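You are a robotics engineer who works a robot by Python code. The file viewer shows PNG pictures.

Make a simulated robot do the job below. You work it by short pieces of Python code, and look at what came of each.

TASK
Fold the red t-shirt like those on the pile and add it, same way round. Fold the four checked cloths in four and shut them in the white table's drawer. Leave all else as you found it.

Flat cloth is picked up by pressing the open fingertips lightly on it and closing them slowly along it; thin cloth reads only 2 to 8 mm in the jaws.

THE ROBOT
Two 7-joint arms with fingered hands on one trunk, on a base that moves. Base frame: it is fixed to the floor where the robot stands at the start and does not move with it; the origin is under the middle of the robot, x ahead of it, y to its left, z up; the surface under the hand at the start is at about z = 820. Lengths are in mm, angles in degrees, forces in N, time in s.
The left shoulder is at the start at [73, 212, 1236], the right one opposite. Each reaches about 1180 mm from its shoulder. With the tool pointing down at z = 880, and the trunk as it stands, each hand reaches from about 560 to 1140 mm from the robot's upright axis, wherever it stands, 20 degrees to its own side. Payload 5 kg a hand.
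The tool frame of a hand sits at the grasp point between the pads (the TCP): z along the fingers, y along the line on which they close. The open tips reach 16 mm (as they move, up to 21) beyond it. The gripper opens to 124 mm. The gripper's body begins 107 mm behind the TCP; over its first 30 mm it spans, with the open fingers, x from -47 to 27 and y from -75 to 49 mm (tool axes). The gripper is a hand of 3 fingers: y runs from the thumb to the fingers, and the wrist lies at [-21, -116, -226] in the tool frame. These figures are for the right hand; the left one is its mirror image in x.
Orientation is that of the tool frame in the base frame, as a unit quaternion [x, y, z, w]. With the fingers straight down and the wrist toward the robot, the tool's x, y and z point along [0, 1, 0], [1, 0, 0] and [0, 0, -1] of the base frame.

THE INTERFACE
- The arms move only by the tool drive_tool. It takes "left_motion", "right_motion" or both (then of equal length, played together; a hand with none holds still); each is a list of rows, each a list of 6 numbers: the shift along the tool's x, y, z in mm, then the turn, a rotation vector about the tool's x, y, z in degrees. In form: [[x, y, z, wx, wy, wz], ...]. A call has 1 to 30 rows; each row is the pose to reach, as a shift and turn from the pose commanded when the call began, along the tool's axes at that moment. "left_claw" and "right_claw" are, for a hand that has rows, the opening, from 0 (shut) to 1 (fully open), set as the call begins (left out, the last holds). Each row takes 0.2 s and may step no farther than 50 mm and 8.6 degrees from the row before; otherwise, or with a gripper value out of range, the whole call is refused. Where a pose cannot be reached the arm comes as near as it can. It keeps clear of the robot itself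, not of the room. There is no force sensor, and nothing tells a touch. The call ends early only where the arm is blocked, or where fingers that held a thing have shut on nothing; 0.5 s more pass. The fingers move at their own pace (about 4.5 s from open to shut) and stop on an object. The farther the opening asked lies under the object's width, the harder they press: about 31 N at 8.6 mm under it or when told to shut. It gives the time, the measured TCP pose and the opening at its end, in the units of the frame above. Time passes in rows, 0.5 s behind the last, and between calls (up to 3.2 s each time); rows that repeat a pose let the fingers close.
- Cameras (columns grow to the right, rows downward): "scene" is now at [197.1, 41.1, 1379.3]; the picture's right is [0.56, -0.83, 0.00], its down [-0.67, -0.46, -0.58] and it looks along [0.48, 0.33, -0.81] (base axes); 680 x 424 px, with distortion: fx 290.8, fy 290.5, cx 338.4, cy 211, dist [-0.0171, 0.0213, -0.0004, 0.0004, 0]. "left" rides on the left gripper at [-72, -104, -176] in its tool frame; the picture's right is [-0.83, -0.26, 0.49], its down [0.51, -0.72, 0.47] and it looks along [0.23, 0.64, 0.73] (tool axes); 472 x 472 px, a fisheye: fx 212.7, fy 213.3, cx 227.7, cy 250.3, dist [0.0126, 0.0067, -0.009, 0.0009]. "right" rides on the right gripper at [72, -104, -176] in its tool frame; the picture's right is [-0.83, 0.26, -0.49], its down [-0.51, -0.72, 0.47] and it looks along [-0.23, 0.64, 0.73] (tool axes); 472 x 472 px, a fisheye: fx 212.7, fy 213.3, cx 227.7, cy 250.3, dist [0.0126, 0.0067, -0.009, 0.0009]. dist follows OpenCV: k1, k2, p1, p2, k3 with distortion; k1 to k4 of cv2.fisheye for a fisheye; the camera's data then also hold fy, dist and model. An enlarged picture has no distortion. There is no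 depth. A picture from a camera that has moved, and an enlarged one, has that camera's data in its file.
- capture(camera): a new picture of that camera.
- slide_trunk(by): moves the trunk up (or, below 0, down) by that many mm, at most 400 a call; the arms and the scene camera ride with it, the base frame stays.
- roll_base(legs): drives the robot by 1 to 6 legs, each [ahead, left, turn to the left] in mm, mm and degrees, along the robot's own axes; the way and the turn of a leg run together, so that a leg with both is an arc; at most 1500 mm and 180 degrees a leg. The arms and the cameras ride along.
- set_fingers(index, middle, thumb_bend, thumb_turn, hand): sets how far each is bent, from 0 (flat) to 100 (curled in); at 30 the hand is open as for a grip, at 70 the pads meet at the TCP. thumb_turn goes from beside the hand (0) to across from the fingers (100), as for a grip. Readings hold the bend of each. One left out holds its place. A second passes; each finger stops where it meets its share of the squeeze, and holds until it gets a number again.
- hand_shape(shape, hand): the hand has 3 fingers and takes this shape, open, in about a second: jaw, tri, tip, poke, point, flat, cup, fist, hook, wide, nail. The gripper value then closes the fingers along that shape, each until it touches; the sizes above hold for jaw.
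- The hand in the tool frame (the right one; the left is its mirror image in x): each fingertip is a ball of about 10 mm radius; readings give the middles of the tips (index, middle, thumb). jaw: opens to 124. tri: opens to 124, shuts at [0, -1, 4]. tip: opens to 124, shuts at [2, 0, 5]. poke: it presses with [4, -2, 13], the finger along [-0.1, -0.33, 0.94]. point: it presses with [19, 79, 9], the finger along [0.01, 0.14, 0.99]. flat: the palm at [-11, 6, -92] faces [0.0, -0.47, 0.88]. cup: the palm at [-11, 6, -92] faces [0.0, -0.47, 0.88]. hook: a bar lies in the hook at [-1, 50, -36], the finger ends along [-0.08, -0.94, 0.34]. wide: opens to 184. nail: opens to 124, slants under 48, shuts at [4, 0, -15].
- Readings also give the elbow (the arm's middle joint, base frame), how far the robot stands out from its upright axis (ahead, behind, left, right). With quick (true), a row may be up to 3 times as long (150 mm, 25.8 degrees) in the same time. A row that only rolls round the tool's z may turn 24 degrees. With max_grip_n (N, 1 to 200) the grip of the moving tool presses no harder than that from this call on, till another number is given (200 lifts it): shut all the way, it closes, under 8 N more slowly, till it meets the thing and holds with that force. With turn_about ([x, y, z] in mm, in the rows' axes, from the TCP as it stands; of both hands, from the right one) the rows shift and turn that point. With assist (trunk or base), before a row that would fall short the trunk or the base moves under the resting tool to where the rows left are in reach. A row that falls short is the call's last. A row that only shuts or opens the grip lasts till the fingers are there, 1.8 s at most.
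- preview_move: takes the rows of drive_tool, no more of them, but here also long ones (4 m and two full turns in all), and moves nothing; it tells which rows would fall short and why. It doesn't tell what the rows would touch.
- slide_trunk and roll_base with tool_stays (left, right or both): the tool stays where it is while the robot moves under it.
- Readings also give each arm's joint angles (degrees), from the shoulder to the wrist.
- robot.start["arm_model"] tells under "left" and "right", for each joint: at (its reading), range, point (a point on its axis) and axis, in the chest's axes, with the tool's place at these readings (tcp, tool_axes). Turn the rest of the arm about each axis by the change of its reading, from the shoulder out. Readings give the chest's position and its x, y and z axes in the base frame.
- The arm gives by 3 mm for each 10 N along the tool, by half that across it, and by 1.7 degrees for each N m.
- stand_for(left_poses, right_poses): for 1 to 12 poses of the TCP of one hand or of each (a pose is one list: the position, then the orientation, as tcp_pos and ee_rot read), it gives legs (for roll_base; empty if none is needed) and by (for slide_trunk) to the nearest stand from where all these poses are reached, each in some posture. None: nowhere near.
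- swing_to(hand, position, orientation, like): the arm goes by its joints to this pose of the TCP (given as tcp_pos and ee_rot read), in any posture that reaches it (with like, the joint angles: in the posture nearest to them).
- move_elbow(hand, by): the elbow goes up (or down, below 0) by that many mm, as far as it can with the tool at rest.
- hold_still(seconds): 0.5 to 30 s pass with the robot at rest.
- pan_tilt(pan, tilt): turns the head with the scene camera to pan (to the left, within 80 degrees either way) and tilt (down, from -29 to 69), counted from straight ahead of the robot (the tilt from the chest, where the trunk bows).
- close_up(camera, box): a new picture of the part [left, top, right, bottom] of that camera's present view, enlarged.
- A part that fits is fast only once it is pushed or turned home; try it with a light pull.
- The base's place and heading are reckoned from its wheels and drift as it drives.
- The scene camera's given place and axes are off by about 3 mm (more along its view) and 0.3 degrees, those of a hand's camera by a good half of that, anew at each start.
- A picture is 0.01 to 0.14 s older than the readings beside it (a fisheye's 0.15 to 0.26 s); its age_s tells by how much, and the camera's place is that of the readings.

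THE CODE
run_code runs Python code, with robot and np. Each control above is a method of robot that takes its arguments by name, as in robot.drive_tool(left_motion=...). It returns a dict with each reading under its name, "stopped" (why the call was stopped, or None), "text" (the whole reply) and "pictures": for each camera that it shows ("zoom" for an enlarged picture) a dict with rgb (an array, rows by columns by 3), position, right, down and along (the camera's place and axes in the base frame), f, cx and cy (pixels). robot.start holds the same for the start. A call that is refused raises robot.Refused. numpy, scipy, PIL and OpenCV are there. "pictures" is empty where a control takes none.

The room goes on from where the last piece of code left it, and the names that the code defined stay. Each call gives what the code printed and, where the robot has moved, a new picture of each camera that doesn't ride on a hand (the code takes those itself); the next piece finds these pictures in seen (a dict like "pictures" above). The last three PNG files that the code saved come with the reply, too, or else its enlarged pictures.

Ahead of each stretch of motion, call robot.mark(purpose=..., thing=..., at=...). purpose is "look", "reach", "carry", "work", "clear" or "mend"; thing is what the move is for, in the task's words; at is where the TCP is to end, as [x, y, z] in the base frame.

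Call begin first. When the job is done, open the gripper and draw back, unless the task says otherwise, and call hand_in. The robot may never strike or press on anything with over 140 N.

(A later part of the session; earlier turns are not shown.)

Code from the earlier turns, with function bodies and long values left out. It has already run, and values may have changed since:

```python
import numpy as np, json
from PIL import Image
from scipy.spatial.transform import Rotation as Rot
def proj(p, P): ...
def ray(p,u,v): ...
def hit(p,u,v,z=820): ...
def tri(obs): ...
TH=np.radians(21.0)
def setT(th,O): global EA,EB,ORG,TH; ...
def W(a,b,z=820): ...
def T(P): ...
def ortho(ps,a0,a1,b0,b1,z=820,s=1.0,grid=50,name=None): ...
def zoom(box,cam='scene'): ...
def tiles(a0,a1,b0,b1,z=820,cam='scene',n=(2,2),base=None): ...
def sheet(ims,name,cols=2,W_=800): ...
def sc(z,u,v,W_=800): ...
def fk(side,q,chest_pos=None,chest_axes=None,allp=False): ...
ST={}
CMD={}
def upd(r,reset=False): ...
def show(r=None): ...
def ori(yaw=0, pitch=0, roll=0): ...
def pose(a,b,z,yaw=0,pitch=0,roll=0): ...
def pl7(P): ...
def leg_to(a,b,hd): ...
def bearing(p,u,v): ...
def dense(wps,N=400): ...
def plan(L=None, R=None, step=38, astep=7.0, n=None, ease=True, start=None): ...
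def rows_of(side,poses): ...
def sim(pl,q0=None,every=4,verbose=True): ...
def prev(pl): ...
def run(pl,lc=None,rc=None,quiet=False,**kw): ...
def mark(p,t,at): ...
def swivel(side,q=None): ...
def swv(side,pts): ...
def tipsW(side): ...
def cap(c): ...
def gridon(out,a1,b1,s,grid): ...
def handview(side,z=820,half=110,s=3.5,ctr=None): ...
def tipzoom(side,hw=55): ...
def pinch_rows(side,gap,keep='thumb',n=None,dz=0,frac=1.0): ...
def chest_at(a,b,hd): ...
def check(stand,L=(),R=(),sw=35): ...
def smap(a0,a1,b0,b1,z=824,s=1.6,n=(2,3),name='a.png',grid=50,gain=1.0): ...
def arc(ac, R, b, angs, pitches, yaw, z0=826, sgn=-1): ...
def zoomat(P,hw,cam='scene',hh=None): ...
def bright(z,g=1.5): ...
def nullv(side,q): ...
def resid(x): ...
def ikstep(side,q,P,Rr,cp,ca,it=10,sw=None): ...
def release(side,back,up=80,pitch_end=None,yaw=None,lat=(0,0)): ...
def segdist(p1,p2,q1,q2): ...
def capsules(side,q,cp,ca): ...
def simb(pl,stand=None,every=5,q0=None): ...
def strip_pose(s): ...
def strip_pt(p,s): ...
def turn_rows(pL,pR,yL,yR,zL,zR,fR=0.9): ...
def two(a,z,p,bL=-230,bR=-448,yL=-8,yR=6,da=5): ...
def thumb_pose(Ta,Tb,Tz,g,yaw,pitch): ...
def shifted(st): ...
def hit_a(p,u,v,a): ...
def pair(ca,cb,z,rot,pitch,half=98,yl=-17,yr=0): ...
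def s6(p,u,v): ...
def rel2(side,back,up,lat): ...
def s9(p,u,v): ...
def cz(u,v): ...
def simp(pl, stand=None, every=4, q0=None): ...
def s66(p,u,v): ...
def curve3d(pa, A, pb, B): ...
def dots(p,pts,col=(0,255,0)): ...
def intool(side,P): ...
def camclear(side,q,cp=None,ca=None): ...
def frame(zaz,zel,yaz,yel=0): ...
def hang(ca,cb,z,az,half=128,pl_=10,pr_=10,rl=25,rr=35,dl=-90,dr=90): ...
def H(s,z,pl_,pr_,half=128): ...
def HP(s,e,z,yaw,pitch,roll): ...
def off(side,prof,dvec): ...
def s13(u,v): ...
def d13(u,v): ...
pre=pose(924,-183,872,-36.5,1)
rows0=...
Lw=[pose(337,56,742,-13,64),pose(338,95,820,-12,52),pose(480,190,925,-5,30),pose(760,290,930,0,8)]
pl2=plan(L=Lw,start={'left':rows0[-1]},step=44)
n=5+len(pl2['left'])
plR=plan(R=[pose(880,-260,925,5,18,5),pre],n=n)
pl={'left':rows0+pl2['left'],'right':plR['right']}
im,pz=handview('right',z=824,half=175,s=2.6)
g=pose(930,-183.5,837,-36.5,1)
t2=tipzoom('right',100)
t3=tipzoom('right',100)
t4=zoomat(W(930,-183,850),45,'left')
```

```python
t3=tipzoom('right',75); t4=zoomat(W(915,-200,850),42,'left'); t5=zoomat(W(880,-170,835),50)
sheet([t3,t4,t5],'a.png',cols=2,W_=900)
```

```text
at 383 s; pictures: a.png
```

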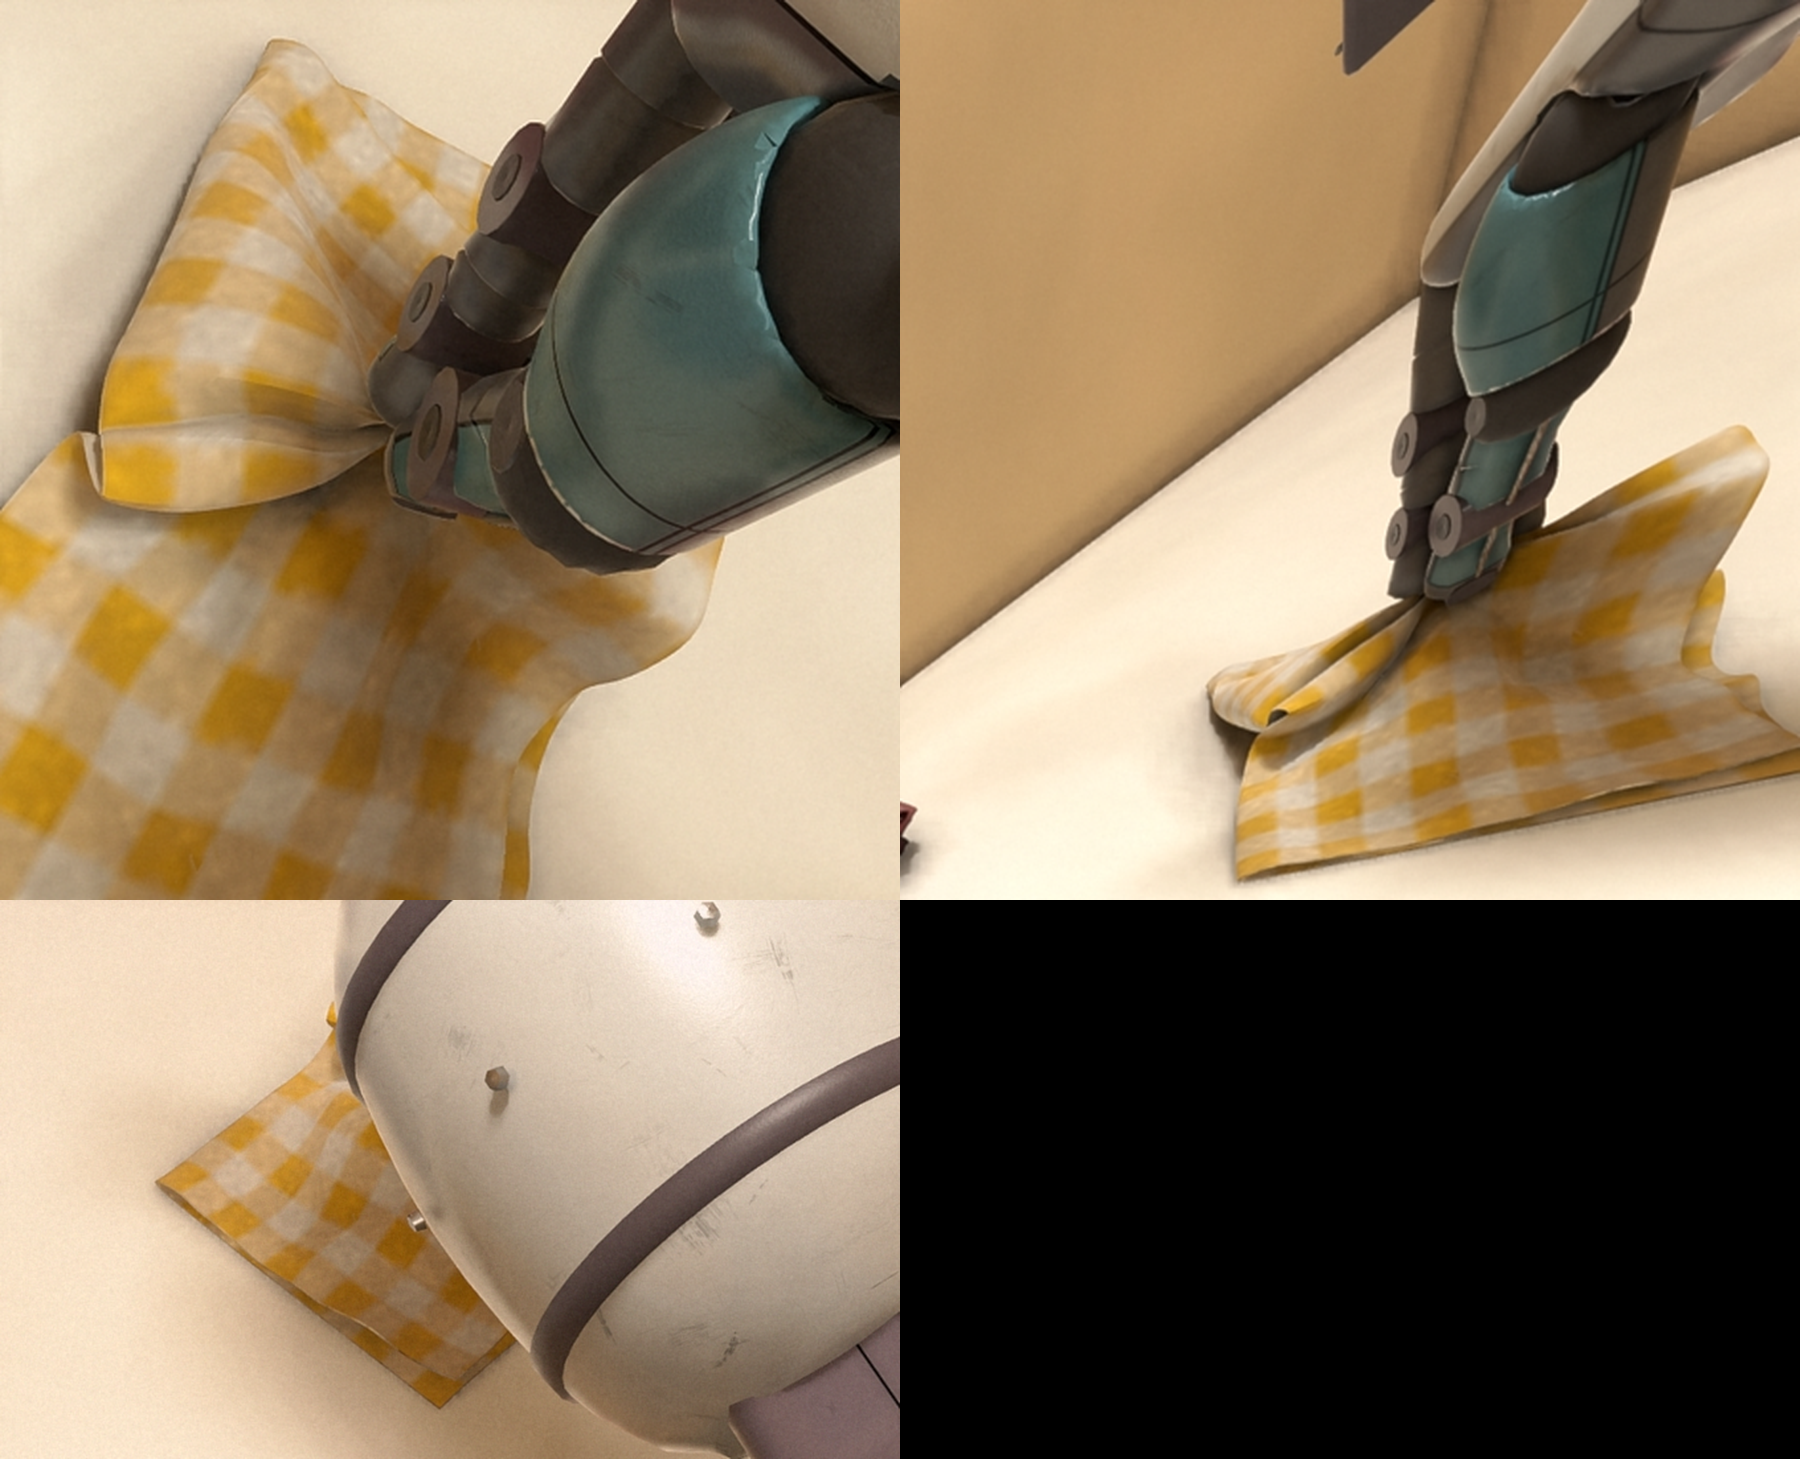

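```python
def hitplane(p,u,v,P0,nrm):
    w=ray(p,u,v); t=((P0-p['position'])@nrm)/(w@nrm); return p['position']+t*w
P0=np.array(ST['right_tcp_pos']); ny=CMD['right'][1].apply([0,1,0])
for nm,uv in (('top crest',(850,432)),('low crest',(820,573)),('fold side',(378,715)),('pinch',(525,600))):
    X=hitplane(*s9(t4,*uv),P0,ny); print(nm,T(X).round(),intool('right',X).round())
X,e=tri([s9(t4,378,712),s9(t3,100,435)]); print(T(X).round(),e,intool('right',X).round())
X,e=tri([s9(t4,782,665),s9(t3,585,685)]); print(T(X).round(),e,intool('right',X).round())
print(T(t4['position']).round())
```

```text
top crest [ 891. -237.  891.] [-66.   0.  11.]
low crest [ 884. -248.  840.] [-79.  -0.  62.]
fold side [ 960. -145.  846.] [49. -0. 56.]
pinch [ 934. -179.  876.] [ 6. -0. 25.]
[ 948. -131.  857.] [0.3415471261460608, 0.34154712614620847] [ 53. -18.  44.]
[ 876. -257.  807.] [8.829638147037395, 8.829638147037446] [-91.  -1.  95.]
[ 633.  218. 1090.]
at 383 s; pictures: none, as the robot has not moved
```

```python
g=pose(930,-183.5,839,-36.5,1)
mark('mend','yellow checked cloth',g)
r=run(plan(R=[g],n=5),quiet=True)
t2=tipzoom('right',100)
r=run({'right':[g]*2},rc=0.56)
t3=tipzoom('right',110); t4=zoomat(W(925,-183,835),48,'left')
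sheet([t2,t3,t4],'a.png',cols=3,W_=640)
```

```text
left tcp [759.6 290.1 931.2] err [-0.4  0.1  1.2] rot err [-0.   0.1 -0.1] gap 47.9 elb [ 192.  338. 1005.] q [15.4, 38.3, 3.8, 105.4, 35.2, -66.4, 6.9]
    tips [[-7.7, 33.1, 4.9], [16.7, 33.3, 5.7], [-0.2, -35.5, 3.4]] bend [55.0, 55.0, 55.0, 100.0]
right tcp [ 930.  -183.8  839.5] err [ 0.  -0.3  0.5] rot err [-0.1 -0.   0.1] gap 50.9 elb [ 448. -367. 1027.] q [49.2, 0.7, -37.9, 65.9, -11.5, -85.6, 69.6]
    tips [[7.9, 31.1, 3.2], [-15.5, 39.3, 3.7], [1.0, -25.3, 1.9]] bend [57.0, 52.0, 58.0, 100.0]
t 385.6 base [ 104. -171.] 0.1 out [890.0, 260.0, 590.0, 290.0] chest [  95. -173. 1376.] trunk [-556.0, 7.0] head [4.9, 55.9]
at 386 s; pictures: scene, a.png
```

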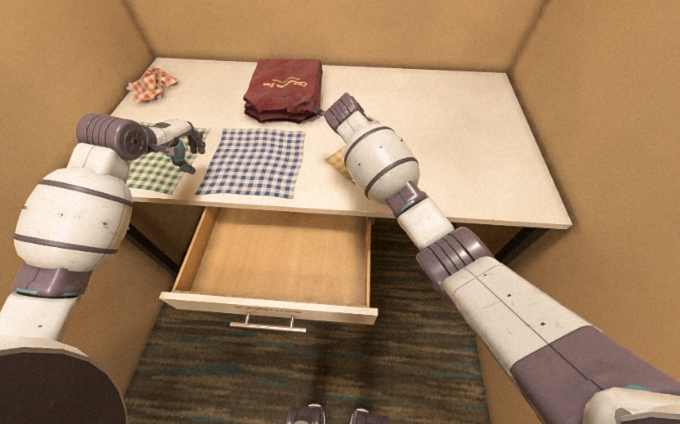

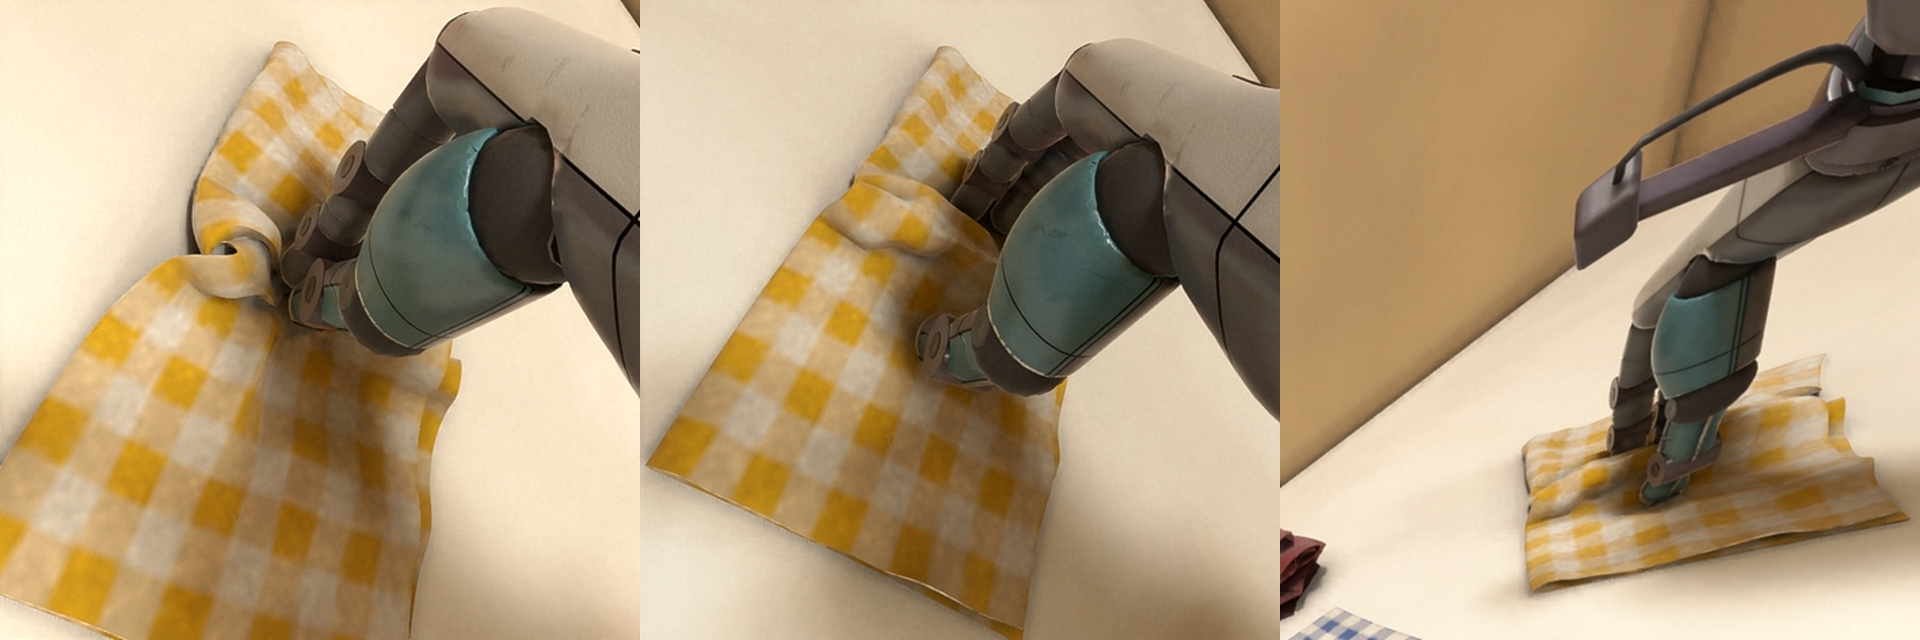

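```python
r=cap('right'); 
rr_=robot.capture(camera='right'); print({k:v for k,v in rr_.items() if k not in('pictures','text')})
im,pz=handview('right',z=824,half=175,s=2.6)
t4=zoomat(W(925,-183,835),42,'left')
sheet([im,t4],'a.png',cols=2,W_=900)
```

```text
{'stopped': None, 'taken': ''}
at 387 s; pictures: a.png
```

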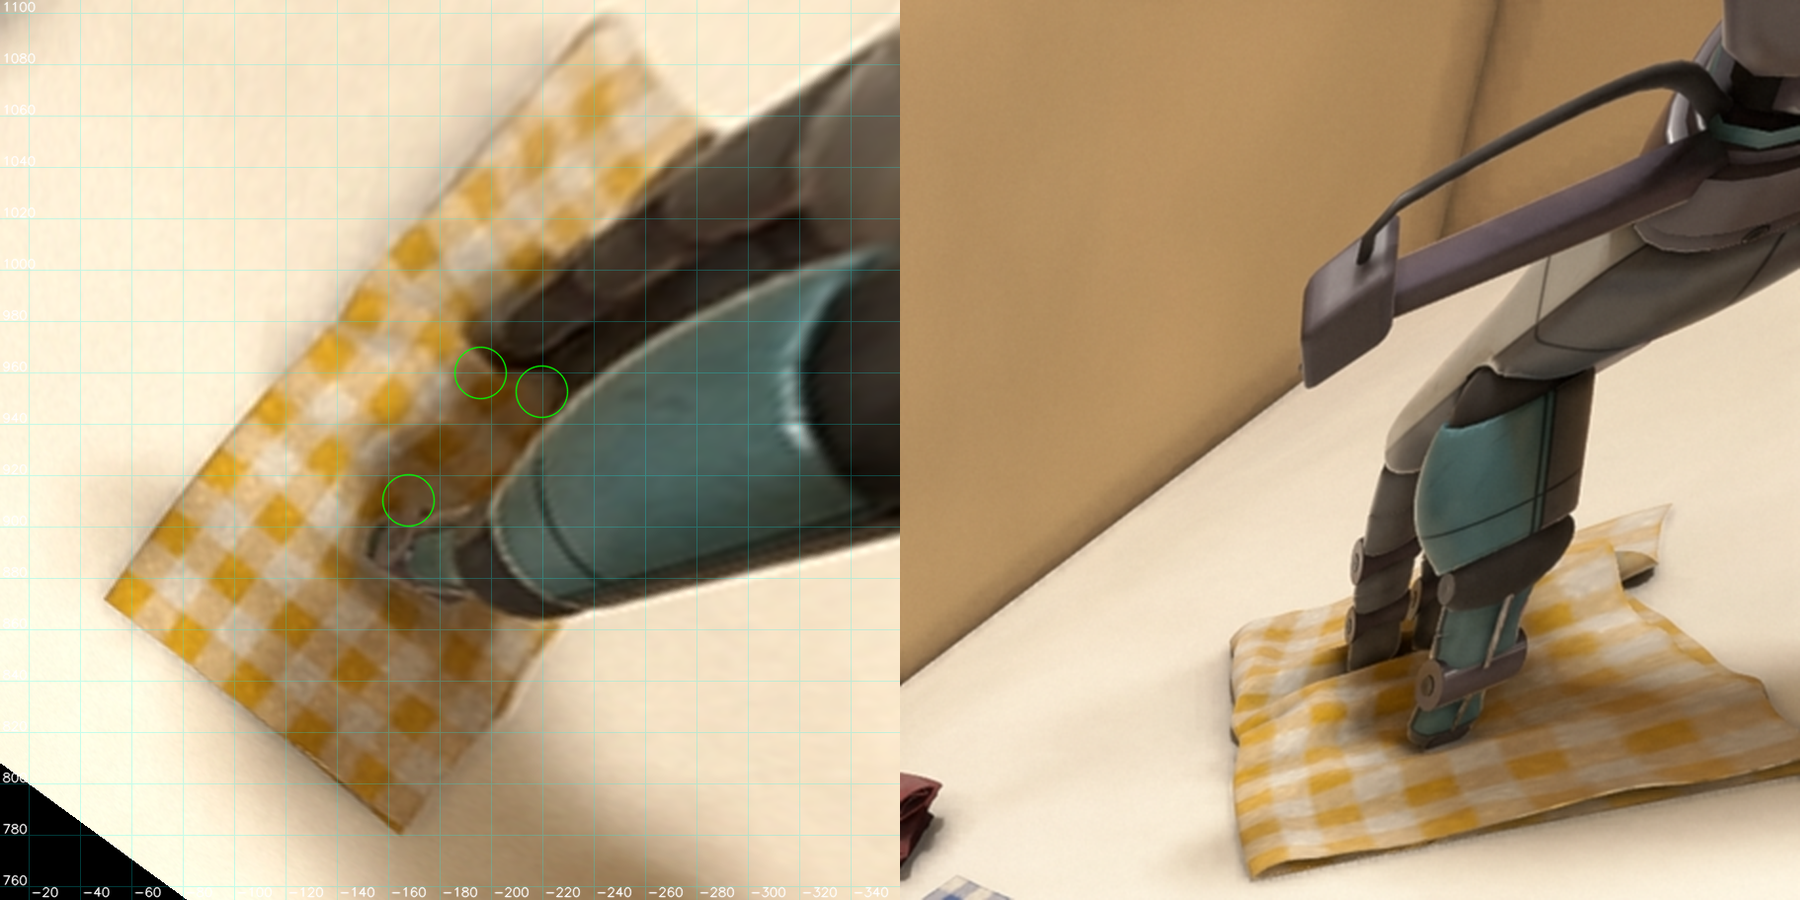

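```python
e=pose(779,-102,838.5,3,1)
pl=plan(R=[pose(865,-150,838.5,-14,1),e],step=22,astep=5)
print(len(pl['right'])); simp(pl)
mark('work','yellow checked cloth',e)
r=run(pl,rc=0.7)
im,pz=handview('right',z=824,half=175,s=2.6)
t4=zoomat(W(740,-100,825),70,'left')
sheet([im,t4],'a.png',cols=2,W_=900)
```

```text
14
right plain: elbow end [ 368. -449.  969.] b range -449.0 -371.0 z min 969.0 q [ 38.  11. -47.  95.   2. -79.  45.] e 0.0
left tcp [759.3 290.2 930.8] err [-0.7  0.2  0.8] rot err [-0.   0.1 -0.1] gap 47.9 elb [ 192.  338. 1005.] q [15.4, 38.3, 3.8, 105.4, 35.2, -66.4, 6.9]
    tips [[-7.7, 33.1, 4.9], [16.7, 33.3, 5.7], [-0.2, -35.5, 3.4]] bend [55.0, 55.0, 55.0, 100.0]
right tcp [ 778.4 -101.8  839.6] err [-0.6  0.2  1.1] rot err [ 0.2 -0.2  0.3] gap 87.8 elb [ 370. -449.  971.] q [37.9, 11.1, -47.3, 94.7, 2.1, -79.8, 45.9]
    tips [[8.0, 53.7, 5.0], [-16.2, 52.6, 5.0], [-0.9, -53.6, 3.4]] bend [42.0, 42.0, 42.0, 99.0]
t 390.3 base [ 104. -171.] 0.1 out [760.0, 260.0, 590.0, 360.0] chest [  95. -173. 1376.] trunk [-556.0, 7.0] head [4.9, 55.9]
at 391 s; pictures: scene, a.png
```

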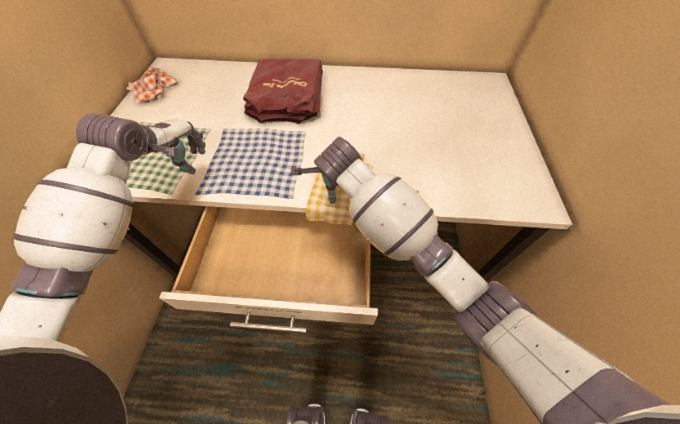

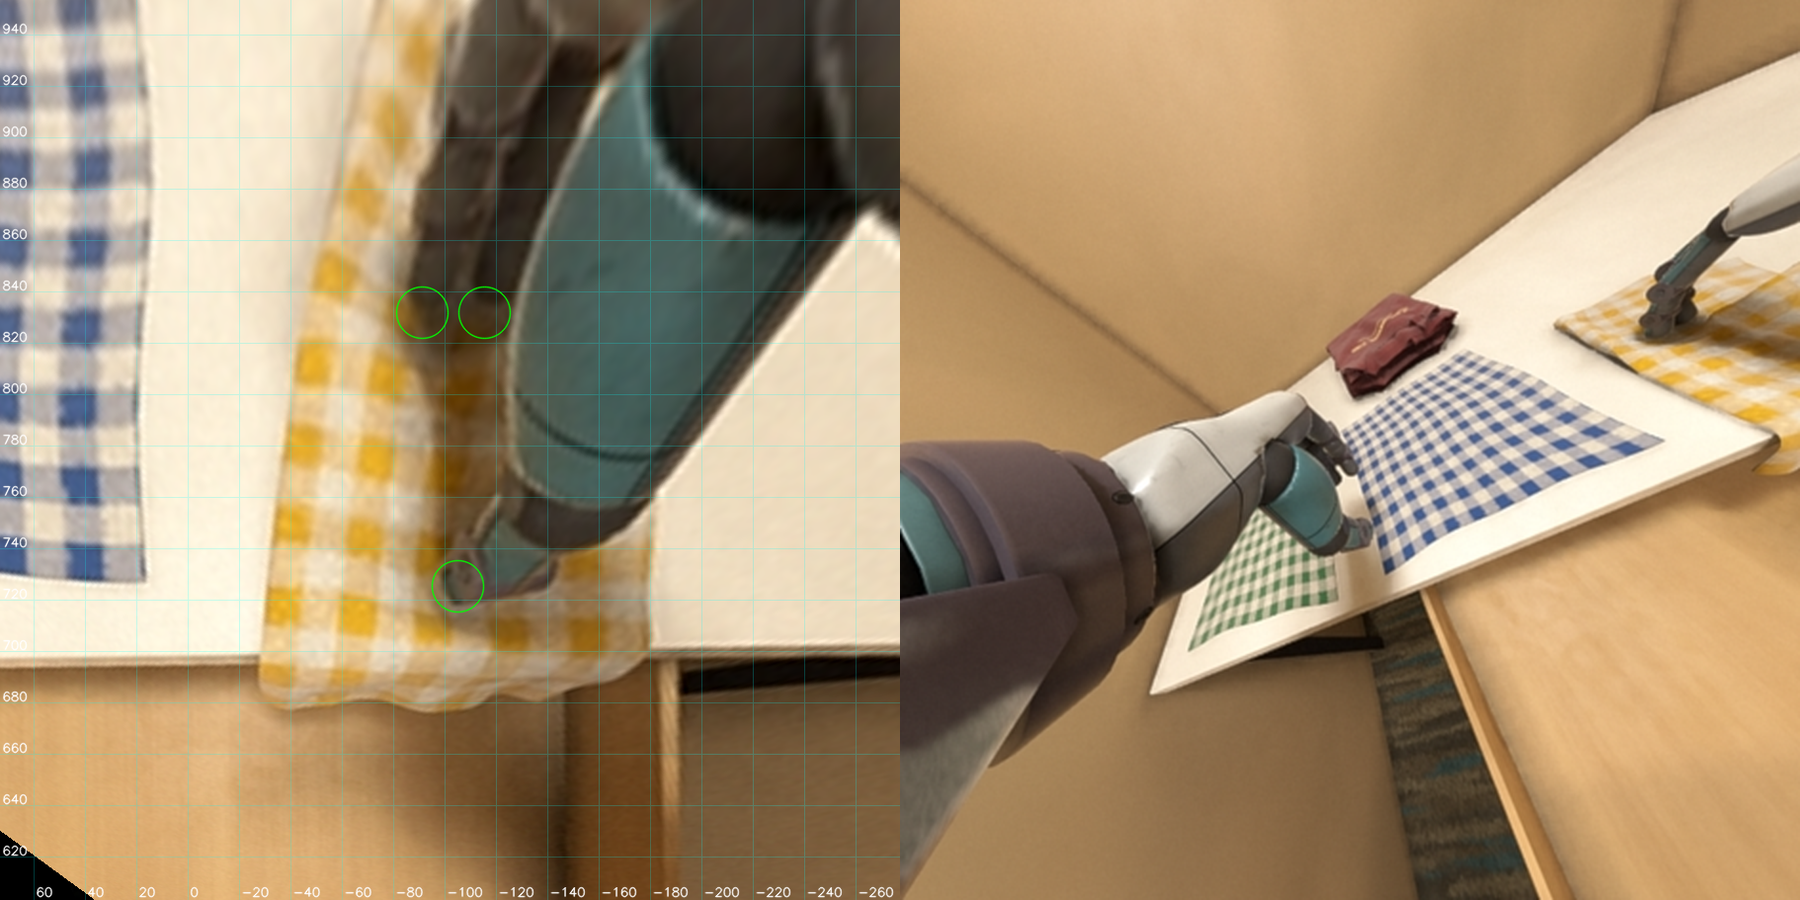

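```python
l=cap('left'); u,v=proj(l,W(675,-90,800)); print(u,v)
t4=zoom([max(u-45,0),v-45,min(u+45,472),v+45],'left'); t5=zoomat(W(680,-100,800),42); t6=zoomat(W(680,-100,800),75,'right')
sheet([t4,t5,t6],'a.png',cols=2,W_=800)
```

```text
490.38741119680697 237.79320972553
at 391 s; pictures: a.png
```

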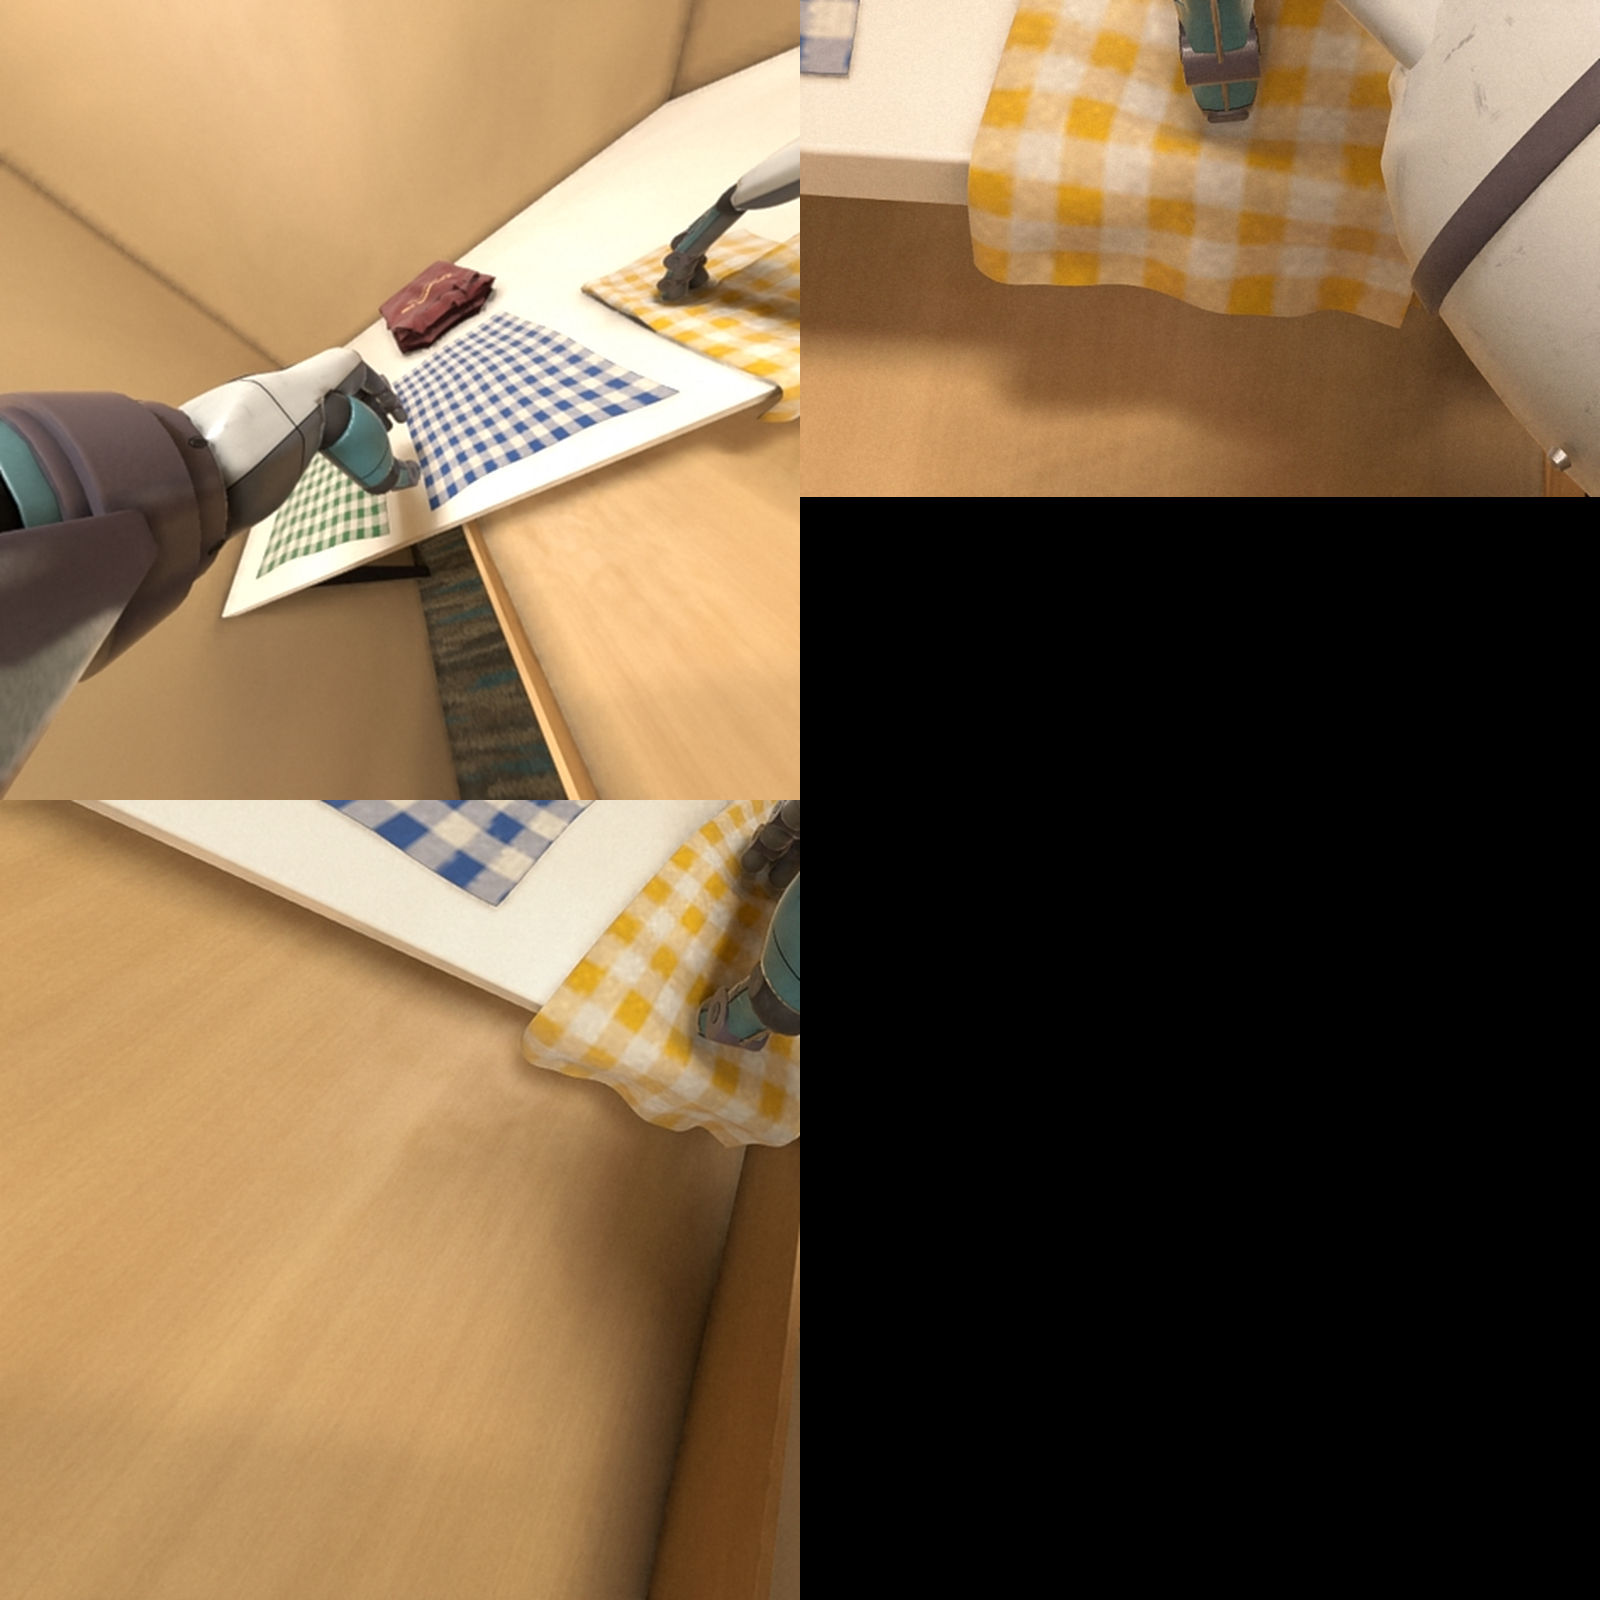

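```python
e=pose(799,-102,838.5,7,1)
mark('work','yellow checked cloth',e)
r=run(plan(R=[e],n=4))
t5=zoomat(W(680,-100,800),42); t6=zoomat(W(680,-100,810),60,'right')
l=cap('left'); t4=zoom([392,180,472,260],'left')
sheet([t5,t6,t4],'a.png',cols=3,W_=660)
```

```text
left tcp [759.2 290.2 930.9] err [-0.8  0.2  0.9] rot err [-0.   0.1 -0.1] gap 47.9 elb [ 192.  338. 1005.] q [15.4, 38.3, 3.8, 105.4, 35.2, -66.4, 6.9]
    tips [[-7.7, 33.1, 4.9], [16.7, 33.3, 5.7], [-0.2, -35.5, 3.4]] bend [55.0, 55.0, 55.0, 100.0]
right tcp [ 798.9 -102.4  839.5] err [-0.1 -0.4  1. ] rot err [ 0.2 -0.2  0.3] gap 85.9 elb [ 384. -451.  980.] q [39.9, 11.3, -47.0, 91.8, 5.7, -76.4, 41.7]
    tips [[8.0, 53.7, 5.0], [-16.2, 52.6, 5.0], [-0.6, -54.2, 2.7]] bend [42.0, 42.0, 43.0, 99.0]
t 391.8 base [ 104. -171.] 0.1 out [790.0, 260.0, 590.0, 370.0] chest [  95. -173. 1376.] trunk [-556.0, 7.0] head [4.9, 55.9]
at 392 s; pictures: scene, a.png
```

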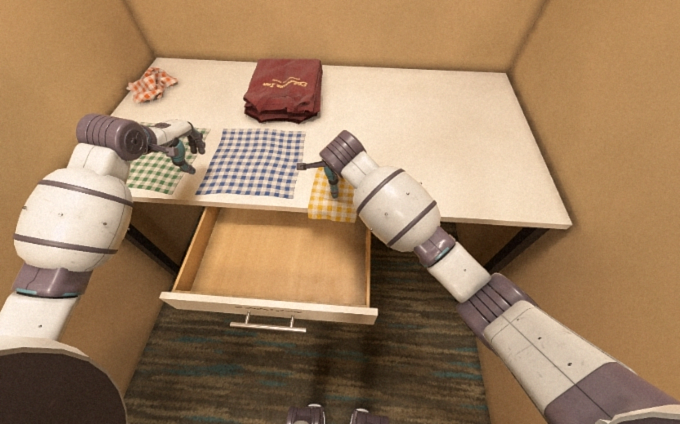

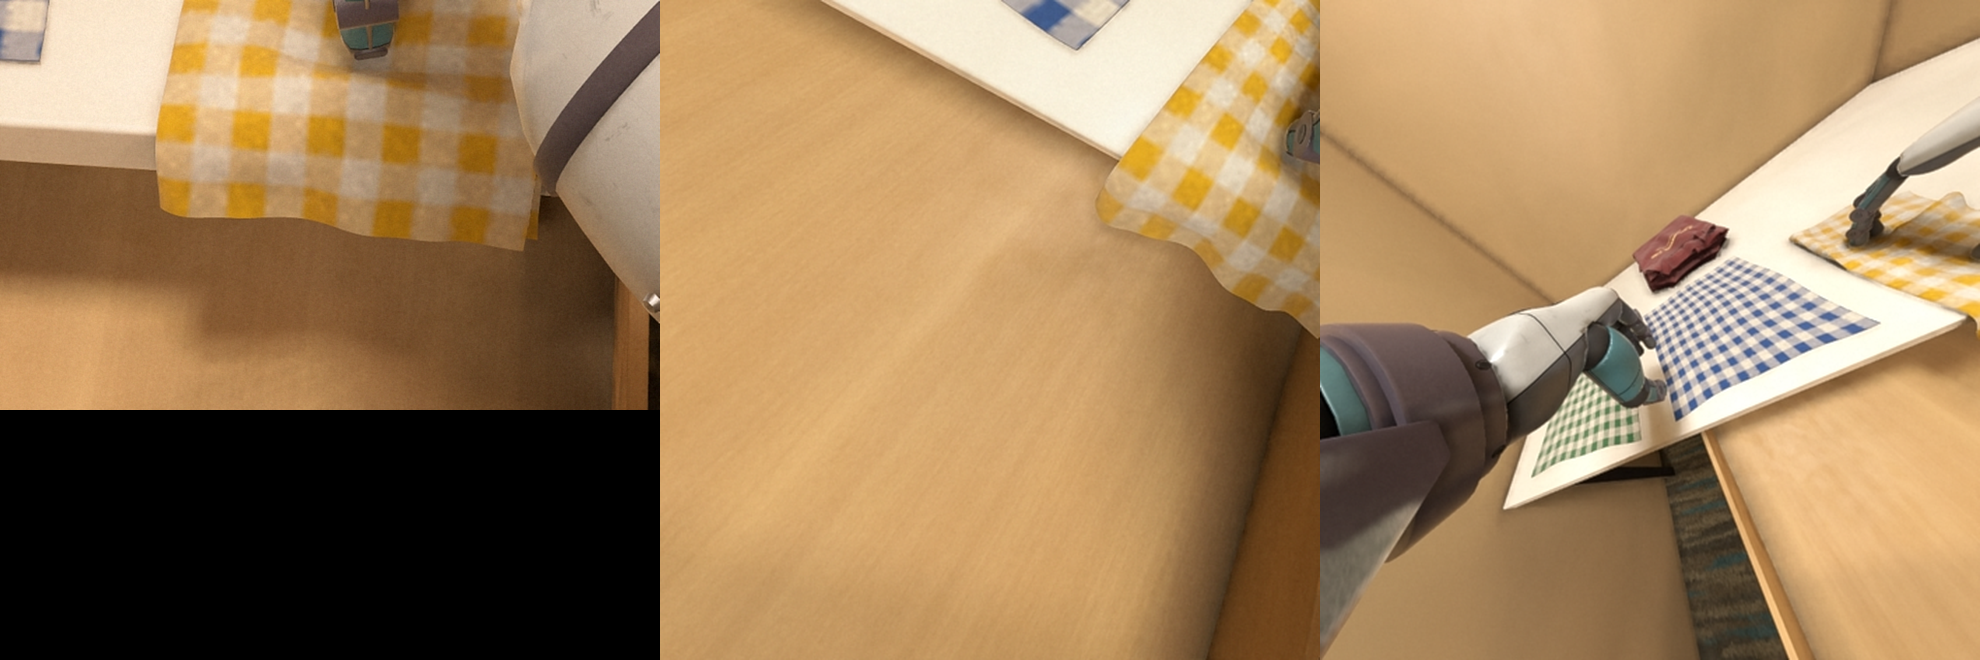

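```python
def ori2(yaw,pitch,splay):
    R0=Rot.from_matrix(np.array([[0,1,0],[1,0,0],[0,0,-1.]]).T)
    return Rot.from_euler('z',TH+np.radians(yaw))*R0*Rot.from_euler('x',-pitch,degrees=True)*Rot.from_euler('y',splay,degrees=True)
def P2(a,b,z,pitch,splay,yaw=0): return (W(a,b,z),ori2(yaw,pitch,splay))
def TP(a,b,z,g,pitch,splay,yaw=0):
    Rr=ori2(yaw,pitch,splay); return (W(a,b,z)-Rr.apply([0,-(g/2+10),3]),Rr)
def lowpts(side,ps):
    sx=1 if side=='right' else -1
    P,Rr=ps; return {n:T(P+Rr.apply([v[0]*sx,v[1],v[2]])).round() for n,v in (('wrist',(-21,-116,-226)),('cam',(72,-104,-176)),('body',(-10,-68,-107)))}
preL=TP(622,-42,786,42,50,-20); preR=TP(622,-161,786,42,50,20)
print(T(preL[0]).round(),lowpts('left',preL),lowpts('right',preR))
pl=plan(L=[P2(735,230,935,14,-3),P2(650,30,890,38,-15),P2(632,-30,840,48,-19),preL],R=[P2(790,-104,885,5,2,6),P2(690,-140,895,32,13,2),P2(636,-158,845,47,19),preR],step=40)
print(len(pl['left'])); q=simp(pl); simb(pl,every=5); prev(pl)
```

```text
[640. -41. 812.] {'wrist': array([408.,  56., 855.]), 'cam': array([427., -48., 854.]), 'body': array([522.,   5., 822.])} {'wrist': array([ 408., -259.,  855.]), 'cam': array([ 427., -155.,  854.]), 'body': array([ 522., -208.,  822.])}
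16
left plain: elbow end [-12. 174. 930.] b range 162.0 333.0 z min 928.0 q [-11.  17. -12. 108.  22.   4.   2.] e 0.0
right plain: elbow end [  30. -483.  911.] b range -557.0 -455.0 z min 911.0 q [ -6.  14. -28. 107. -90. -15. 109.] e 0.0
0  l tcp[756 279 932] elb[ 183  346 1011] q[ 14  40   2 107  35 -64  10] e0 r tcp[ 798 -102  849] elb[ 375 -447  974] q[ 39  11 -45  93   5 -77  40] e0 d 228
5  l tcp[711 174 931] elb[108 325 988] q[  3  37   1 119  27 -51  20] e0 r tcp[ 772 -110  890] elb[ 334 -482  957] q[ 33  15 -45 105  -2 -72  46] e0 d 165
10  l tcp[644  12 881] elb[  1 243 953] q[-11  26 -10 122  -5 -19  38] e0 r tcp[ 674 -145  890] elb[ 158 -546  923] q[ 10  23 -41 118 -32 -45  63] e0 d 84
15  l tcp[640 -41 812] elb[ -8 186 932] q[-11  19 -14 108  42   5 -17] e0 r tcp[ 640 -162  812] elb[ 115 -581  935] q[  5  27 -46 107 -81 -33 112] e0 d 45
arms apart 45 max ik err 0.0 b range -651 416
preview: every row is in reach
at 394 s; pictures: scene
```

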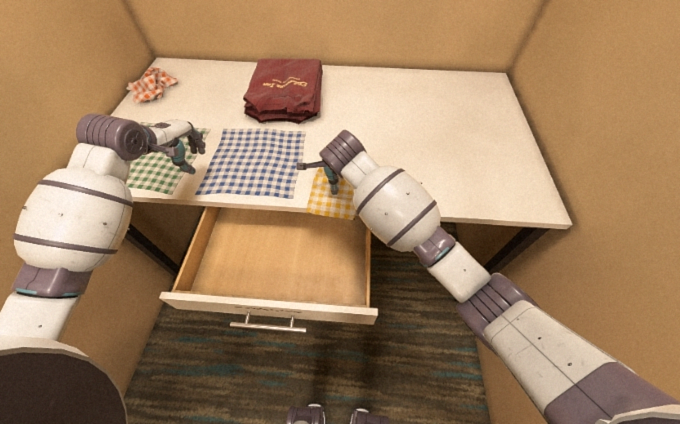

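```python
mark('reach','yellow checked cloth',preR)
r=run({k:v[:3] for k,v in pl.items()},quiet=True)
r=run({k:v[3:] for k,v in pl.items()},lc=0.335,rc=0.335)
tl=zoomat(W(665,-75,805),62,'left'); tr=zoomat(W(665,-130,805),62,'right')
ps=smap(600,980,-260,60,z=823,s=2.2,n=(2,2),name='b.png',grid=20)
sheet([tl,tr],'a.png',cols=2,W_=800)
```

```text
left tcp [639.2 -40.3 812. ] err [-0.6  0.6  0.4] rot err [0.1 0.1 0.2] gap 40.7 elb [-12. 175. 931.] q [-11.7, 17.5, -12.4, 108.6, 22.2, 4.0, 2.1]
    tips [[-7.6, 31.1, 5.0], [16.4, 31.4, 5.0], [-0.1, -31.3, 3.6]] bend [56.0, 57.0, 57.0, 100.0]
right tcp [ 640.1 -162.1  811.8] err [ 0.4 -0.   0.2] rot err [0.1 0.  0.1] gap 42.6 elb [  41. -500.  913.] q [-4.6, 16.1, -30.8, 106.5, -88.2, -18.0, 108.4]
    tips [[8.0, 31.1, 5.2], [-15.2, 30.0, 4.9], [-0.4, -32.2, 3.8]] bend [57.0, 57.0, 56.0, 100.0]
t 397.8 base [ 104. -171.] 0.1 out [580.0, 260.0, 430.0, 410.0] chest [  95. -173. 1376.] trunk [-556.0, 7.0] head [4.9, 55.9]
at 398 s; pictures: scene, b.png, a.png
```

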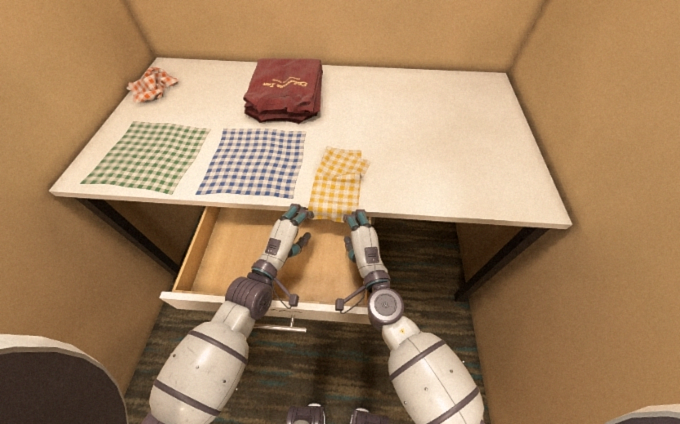

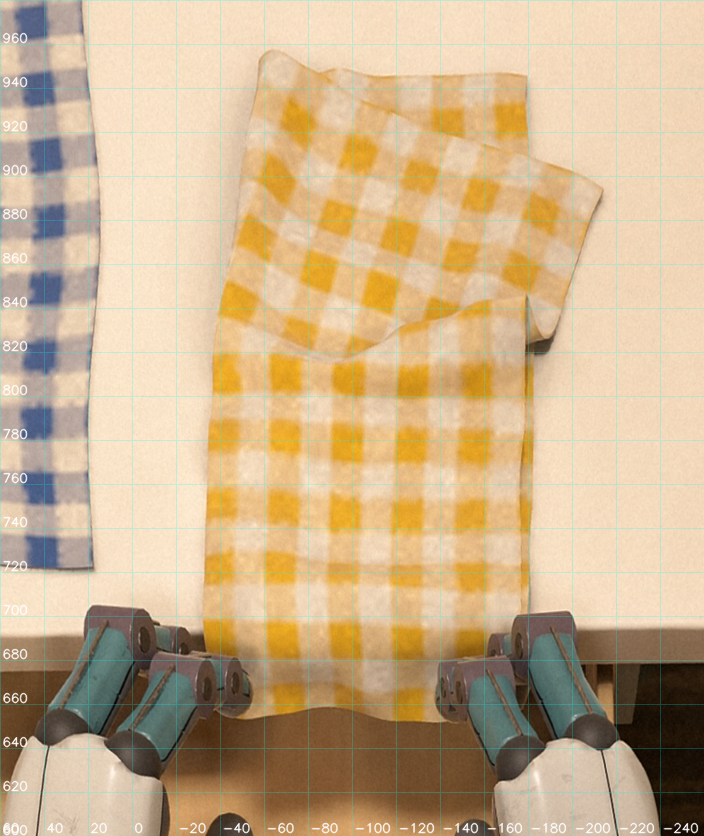

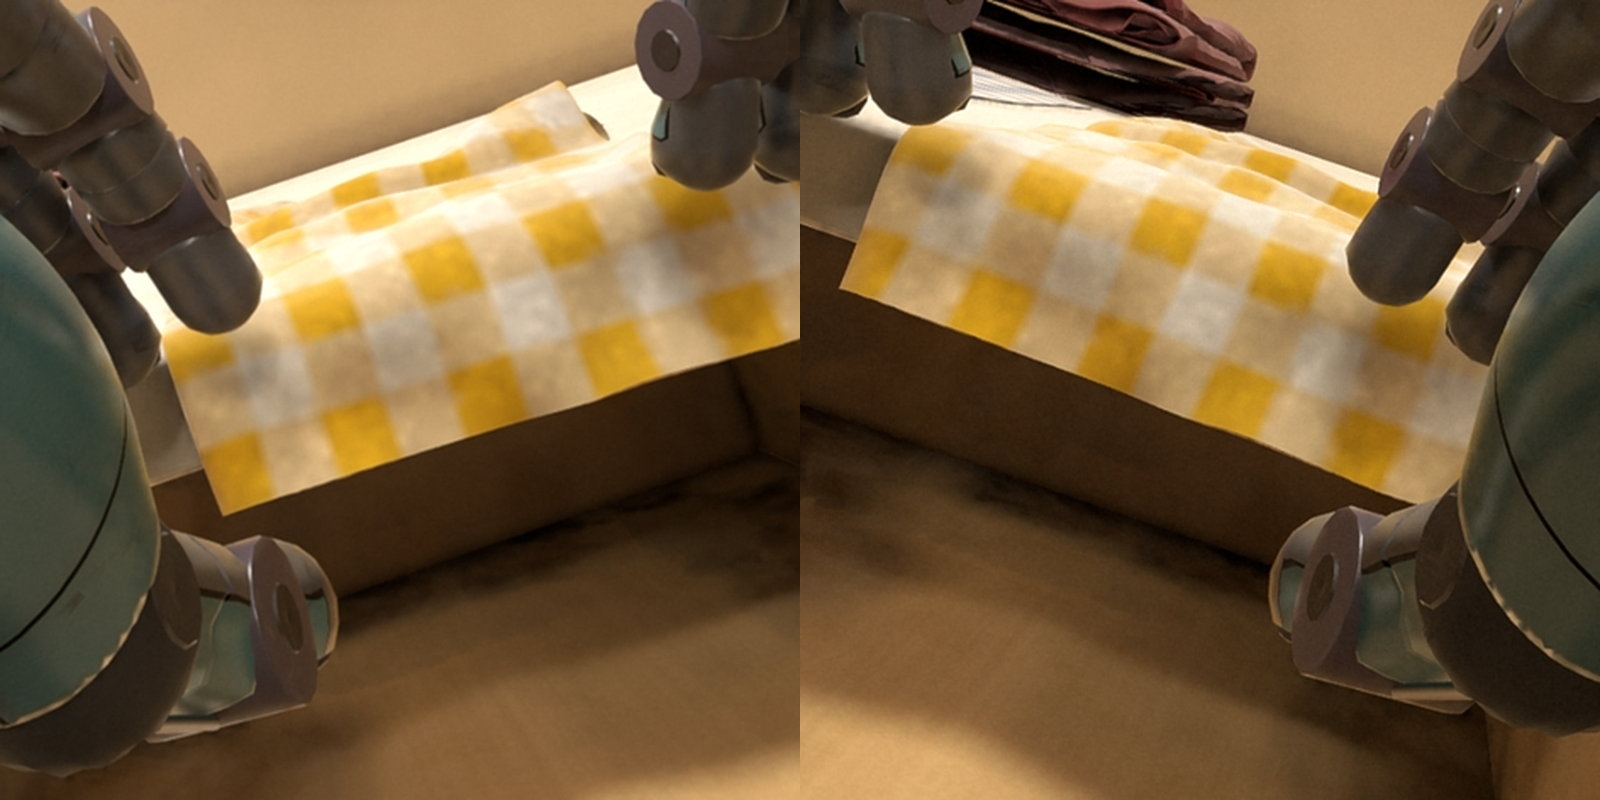

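```python
for nm,a_,b_ in (('corner L',(222,517),(40,288)),('sq2 BL',(342,478),(148,327)),('sq3 BL',(468,432),(282,380)),('sq4 BL',(600,398),(410,425)),('sq5 BL',(718,358),(535,470)),('row2 sq3',(445,268),(368,235)),('row2 sq4',(565,235),(490,275))):
    X,e=tri([sc(tl,*a_),sc(tr,*b_)]); print(nm,T(X).round(),np.round(e,1))
# table edge in the hand cameras' frame
for p_,uv in ((tl,(150,372)),(tr,(20,148))): print(T(hit(*sc(p_,*uv),z=820)).round())
for p_,uv in ((tl,(175,478)),(tr,(25,232))): print('under edge',hit_a(*sc(p_,*uv),694).round())
for p_,uv in ((tl,(550,527)),(tl,(755,455)),(tr,(200,480))): print('floor/back',[T(hit(*sc(p_,*uv),z=zz)).round() for zz in (700,710)])
```

```text
corner L [697. -37. 783.] [4.9 4.9]
sq2 BL [693. -64. 784.] [4.8 4.8]
sq3 BL [701. -95. 781.] [3.9 3.9]
sq4 BL [ 700. -126.  780.] [5. 5.]
sq5 BL [ 704. -156.  779.] [4.9 4.9]
row2 sq3 [ 704. -103.  818.] [4.4 4.4]
row2 sq4 [ 706. -132.  817.] [5.4 5.4]
[656. -34. 820.]
[675. -34. 820.]
under edge [694. -29. 791.]
under edge [694. -32. 800.]
floor/back [array([ 836., -134.,  700.]), array([ 809., -129.,  710.])]
floor/back [array([ 836., -209.,  700.]), array([ 809., -198.,  710.])]
floor/back [array([864., -43., 700.]), array([835., -51., 710.])]
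at 398 s; pictures: none, as the robot has not moved
```

```python
def scoop(bL,bR,g=68,da=0,dz=0,start=((626,778),(632,775),(645,774))):
    path=list(start)+[(662,773),(678,773),(689,774),(689,780),(684,788),(680,797),(678,808),(677,819),(676,827)]
    return {'left':[TP(a+da,bL,z+dz,g,50,-20) for a,z in path],'right':[TP(a+da,bR,z+dz,g,50,20) for a,z in path]}
pl=scoop(-51,-157)
print(lowpts('left',pl['left'][5]),lowpts('right',pl['right'][5]),lowpts('right',pl['right'][1])); prev(pl)
mark('reach','yellow checked cloth',pl['right'][-1])
r=run(pl,lc=0.55,rc=0.55)
tl=zoomat(W(675,-80,830),62,'left'); tr=zoomat(W(675,-130,830),62,'right'); ts=zoomat(W(680,-100,830),45)
sheet([tl,tr,ts],'a.png',cols=3,W_=660)
```

```text
{'wrist': array([483.,  47., 853.]), 'cam': array([503., -57., 852.]), 'body': array([597.,  -4., 820.])} {'wrist': array([ 483., -255.,  853.]), 'cam': array([ 503., -151.,  852.]), 'body': array([ 597., -204.,  820.])} {'wrist': array([ 426., -255.,  854.]), 'cam': array([ 446., -151.,  853.]), 'body': array([ 540., -204.,  821.])}
preview: every row is in reach
left tcp [701.4 -49.6 862.6] err [-0.7  0.4  0.1] rot err [0.2 0.2 0.2] gap 67.3 elb [ 40. 155. 913.] q [-4.8, 14.9, -11.1, 109.9, 21.7, -5.2, 2.5]
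    tips [[-7.8, 43.6, 5.0], [15.5, 44.3, 4.8], [0.4, -45.3, 4.4]] bend [48.0, 48.0, 49.0, 100.0]
right tcp [ 701.7 -157.9  862.6] err [-0.4  0.2  0.1] rot err [ 0.2 -0.   0.1] gap 66.1 elb [ 111. -514.  911.] q [4.2, 18.1, -33.4, 107.8, -63.8, -21.6, 88.7]
    tips [[8.7, 43.1, 5.0], [-14.1, 43.6, 5.3], [-0.1, -45.2, 3.5]] bend [48.0, 48.0, 49.0, 100.0]
t 400.7 base [ 104. -171.] 0.1 out [650.0, 260.0, 400.0, 430.0] chest [  95. -173. 1376.] trunk [-556.0, 7.0] head [4.9, 55.9]
at 401 s; pictures: scene, a.png
```

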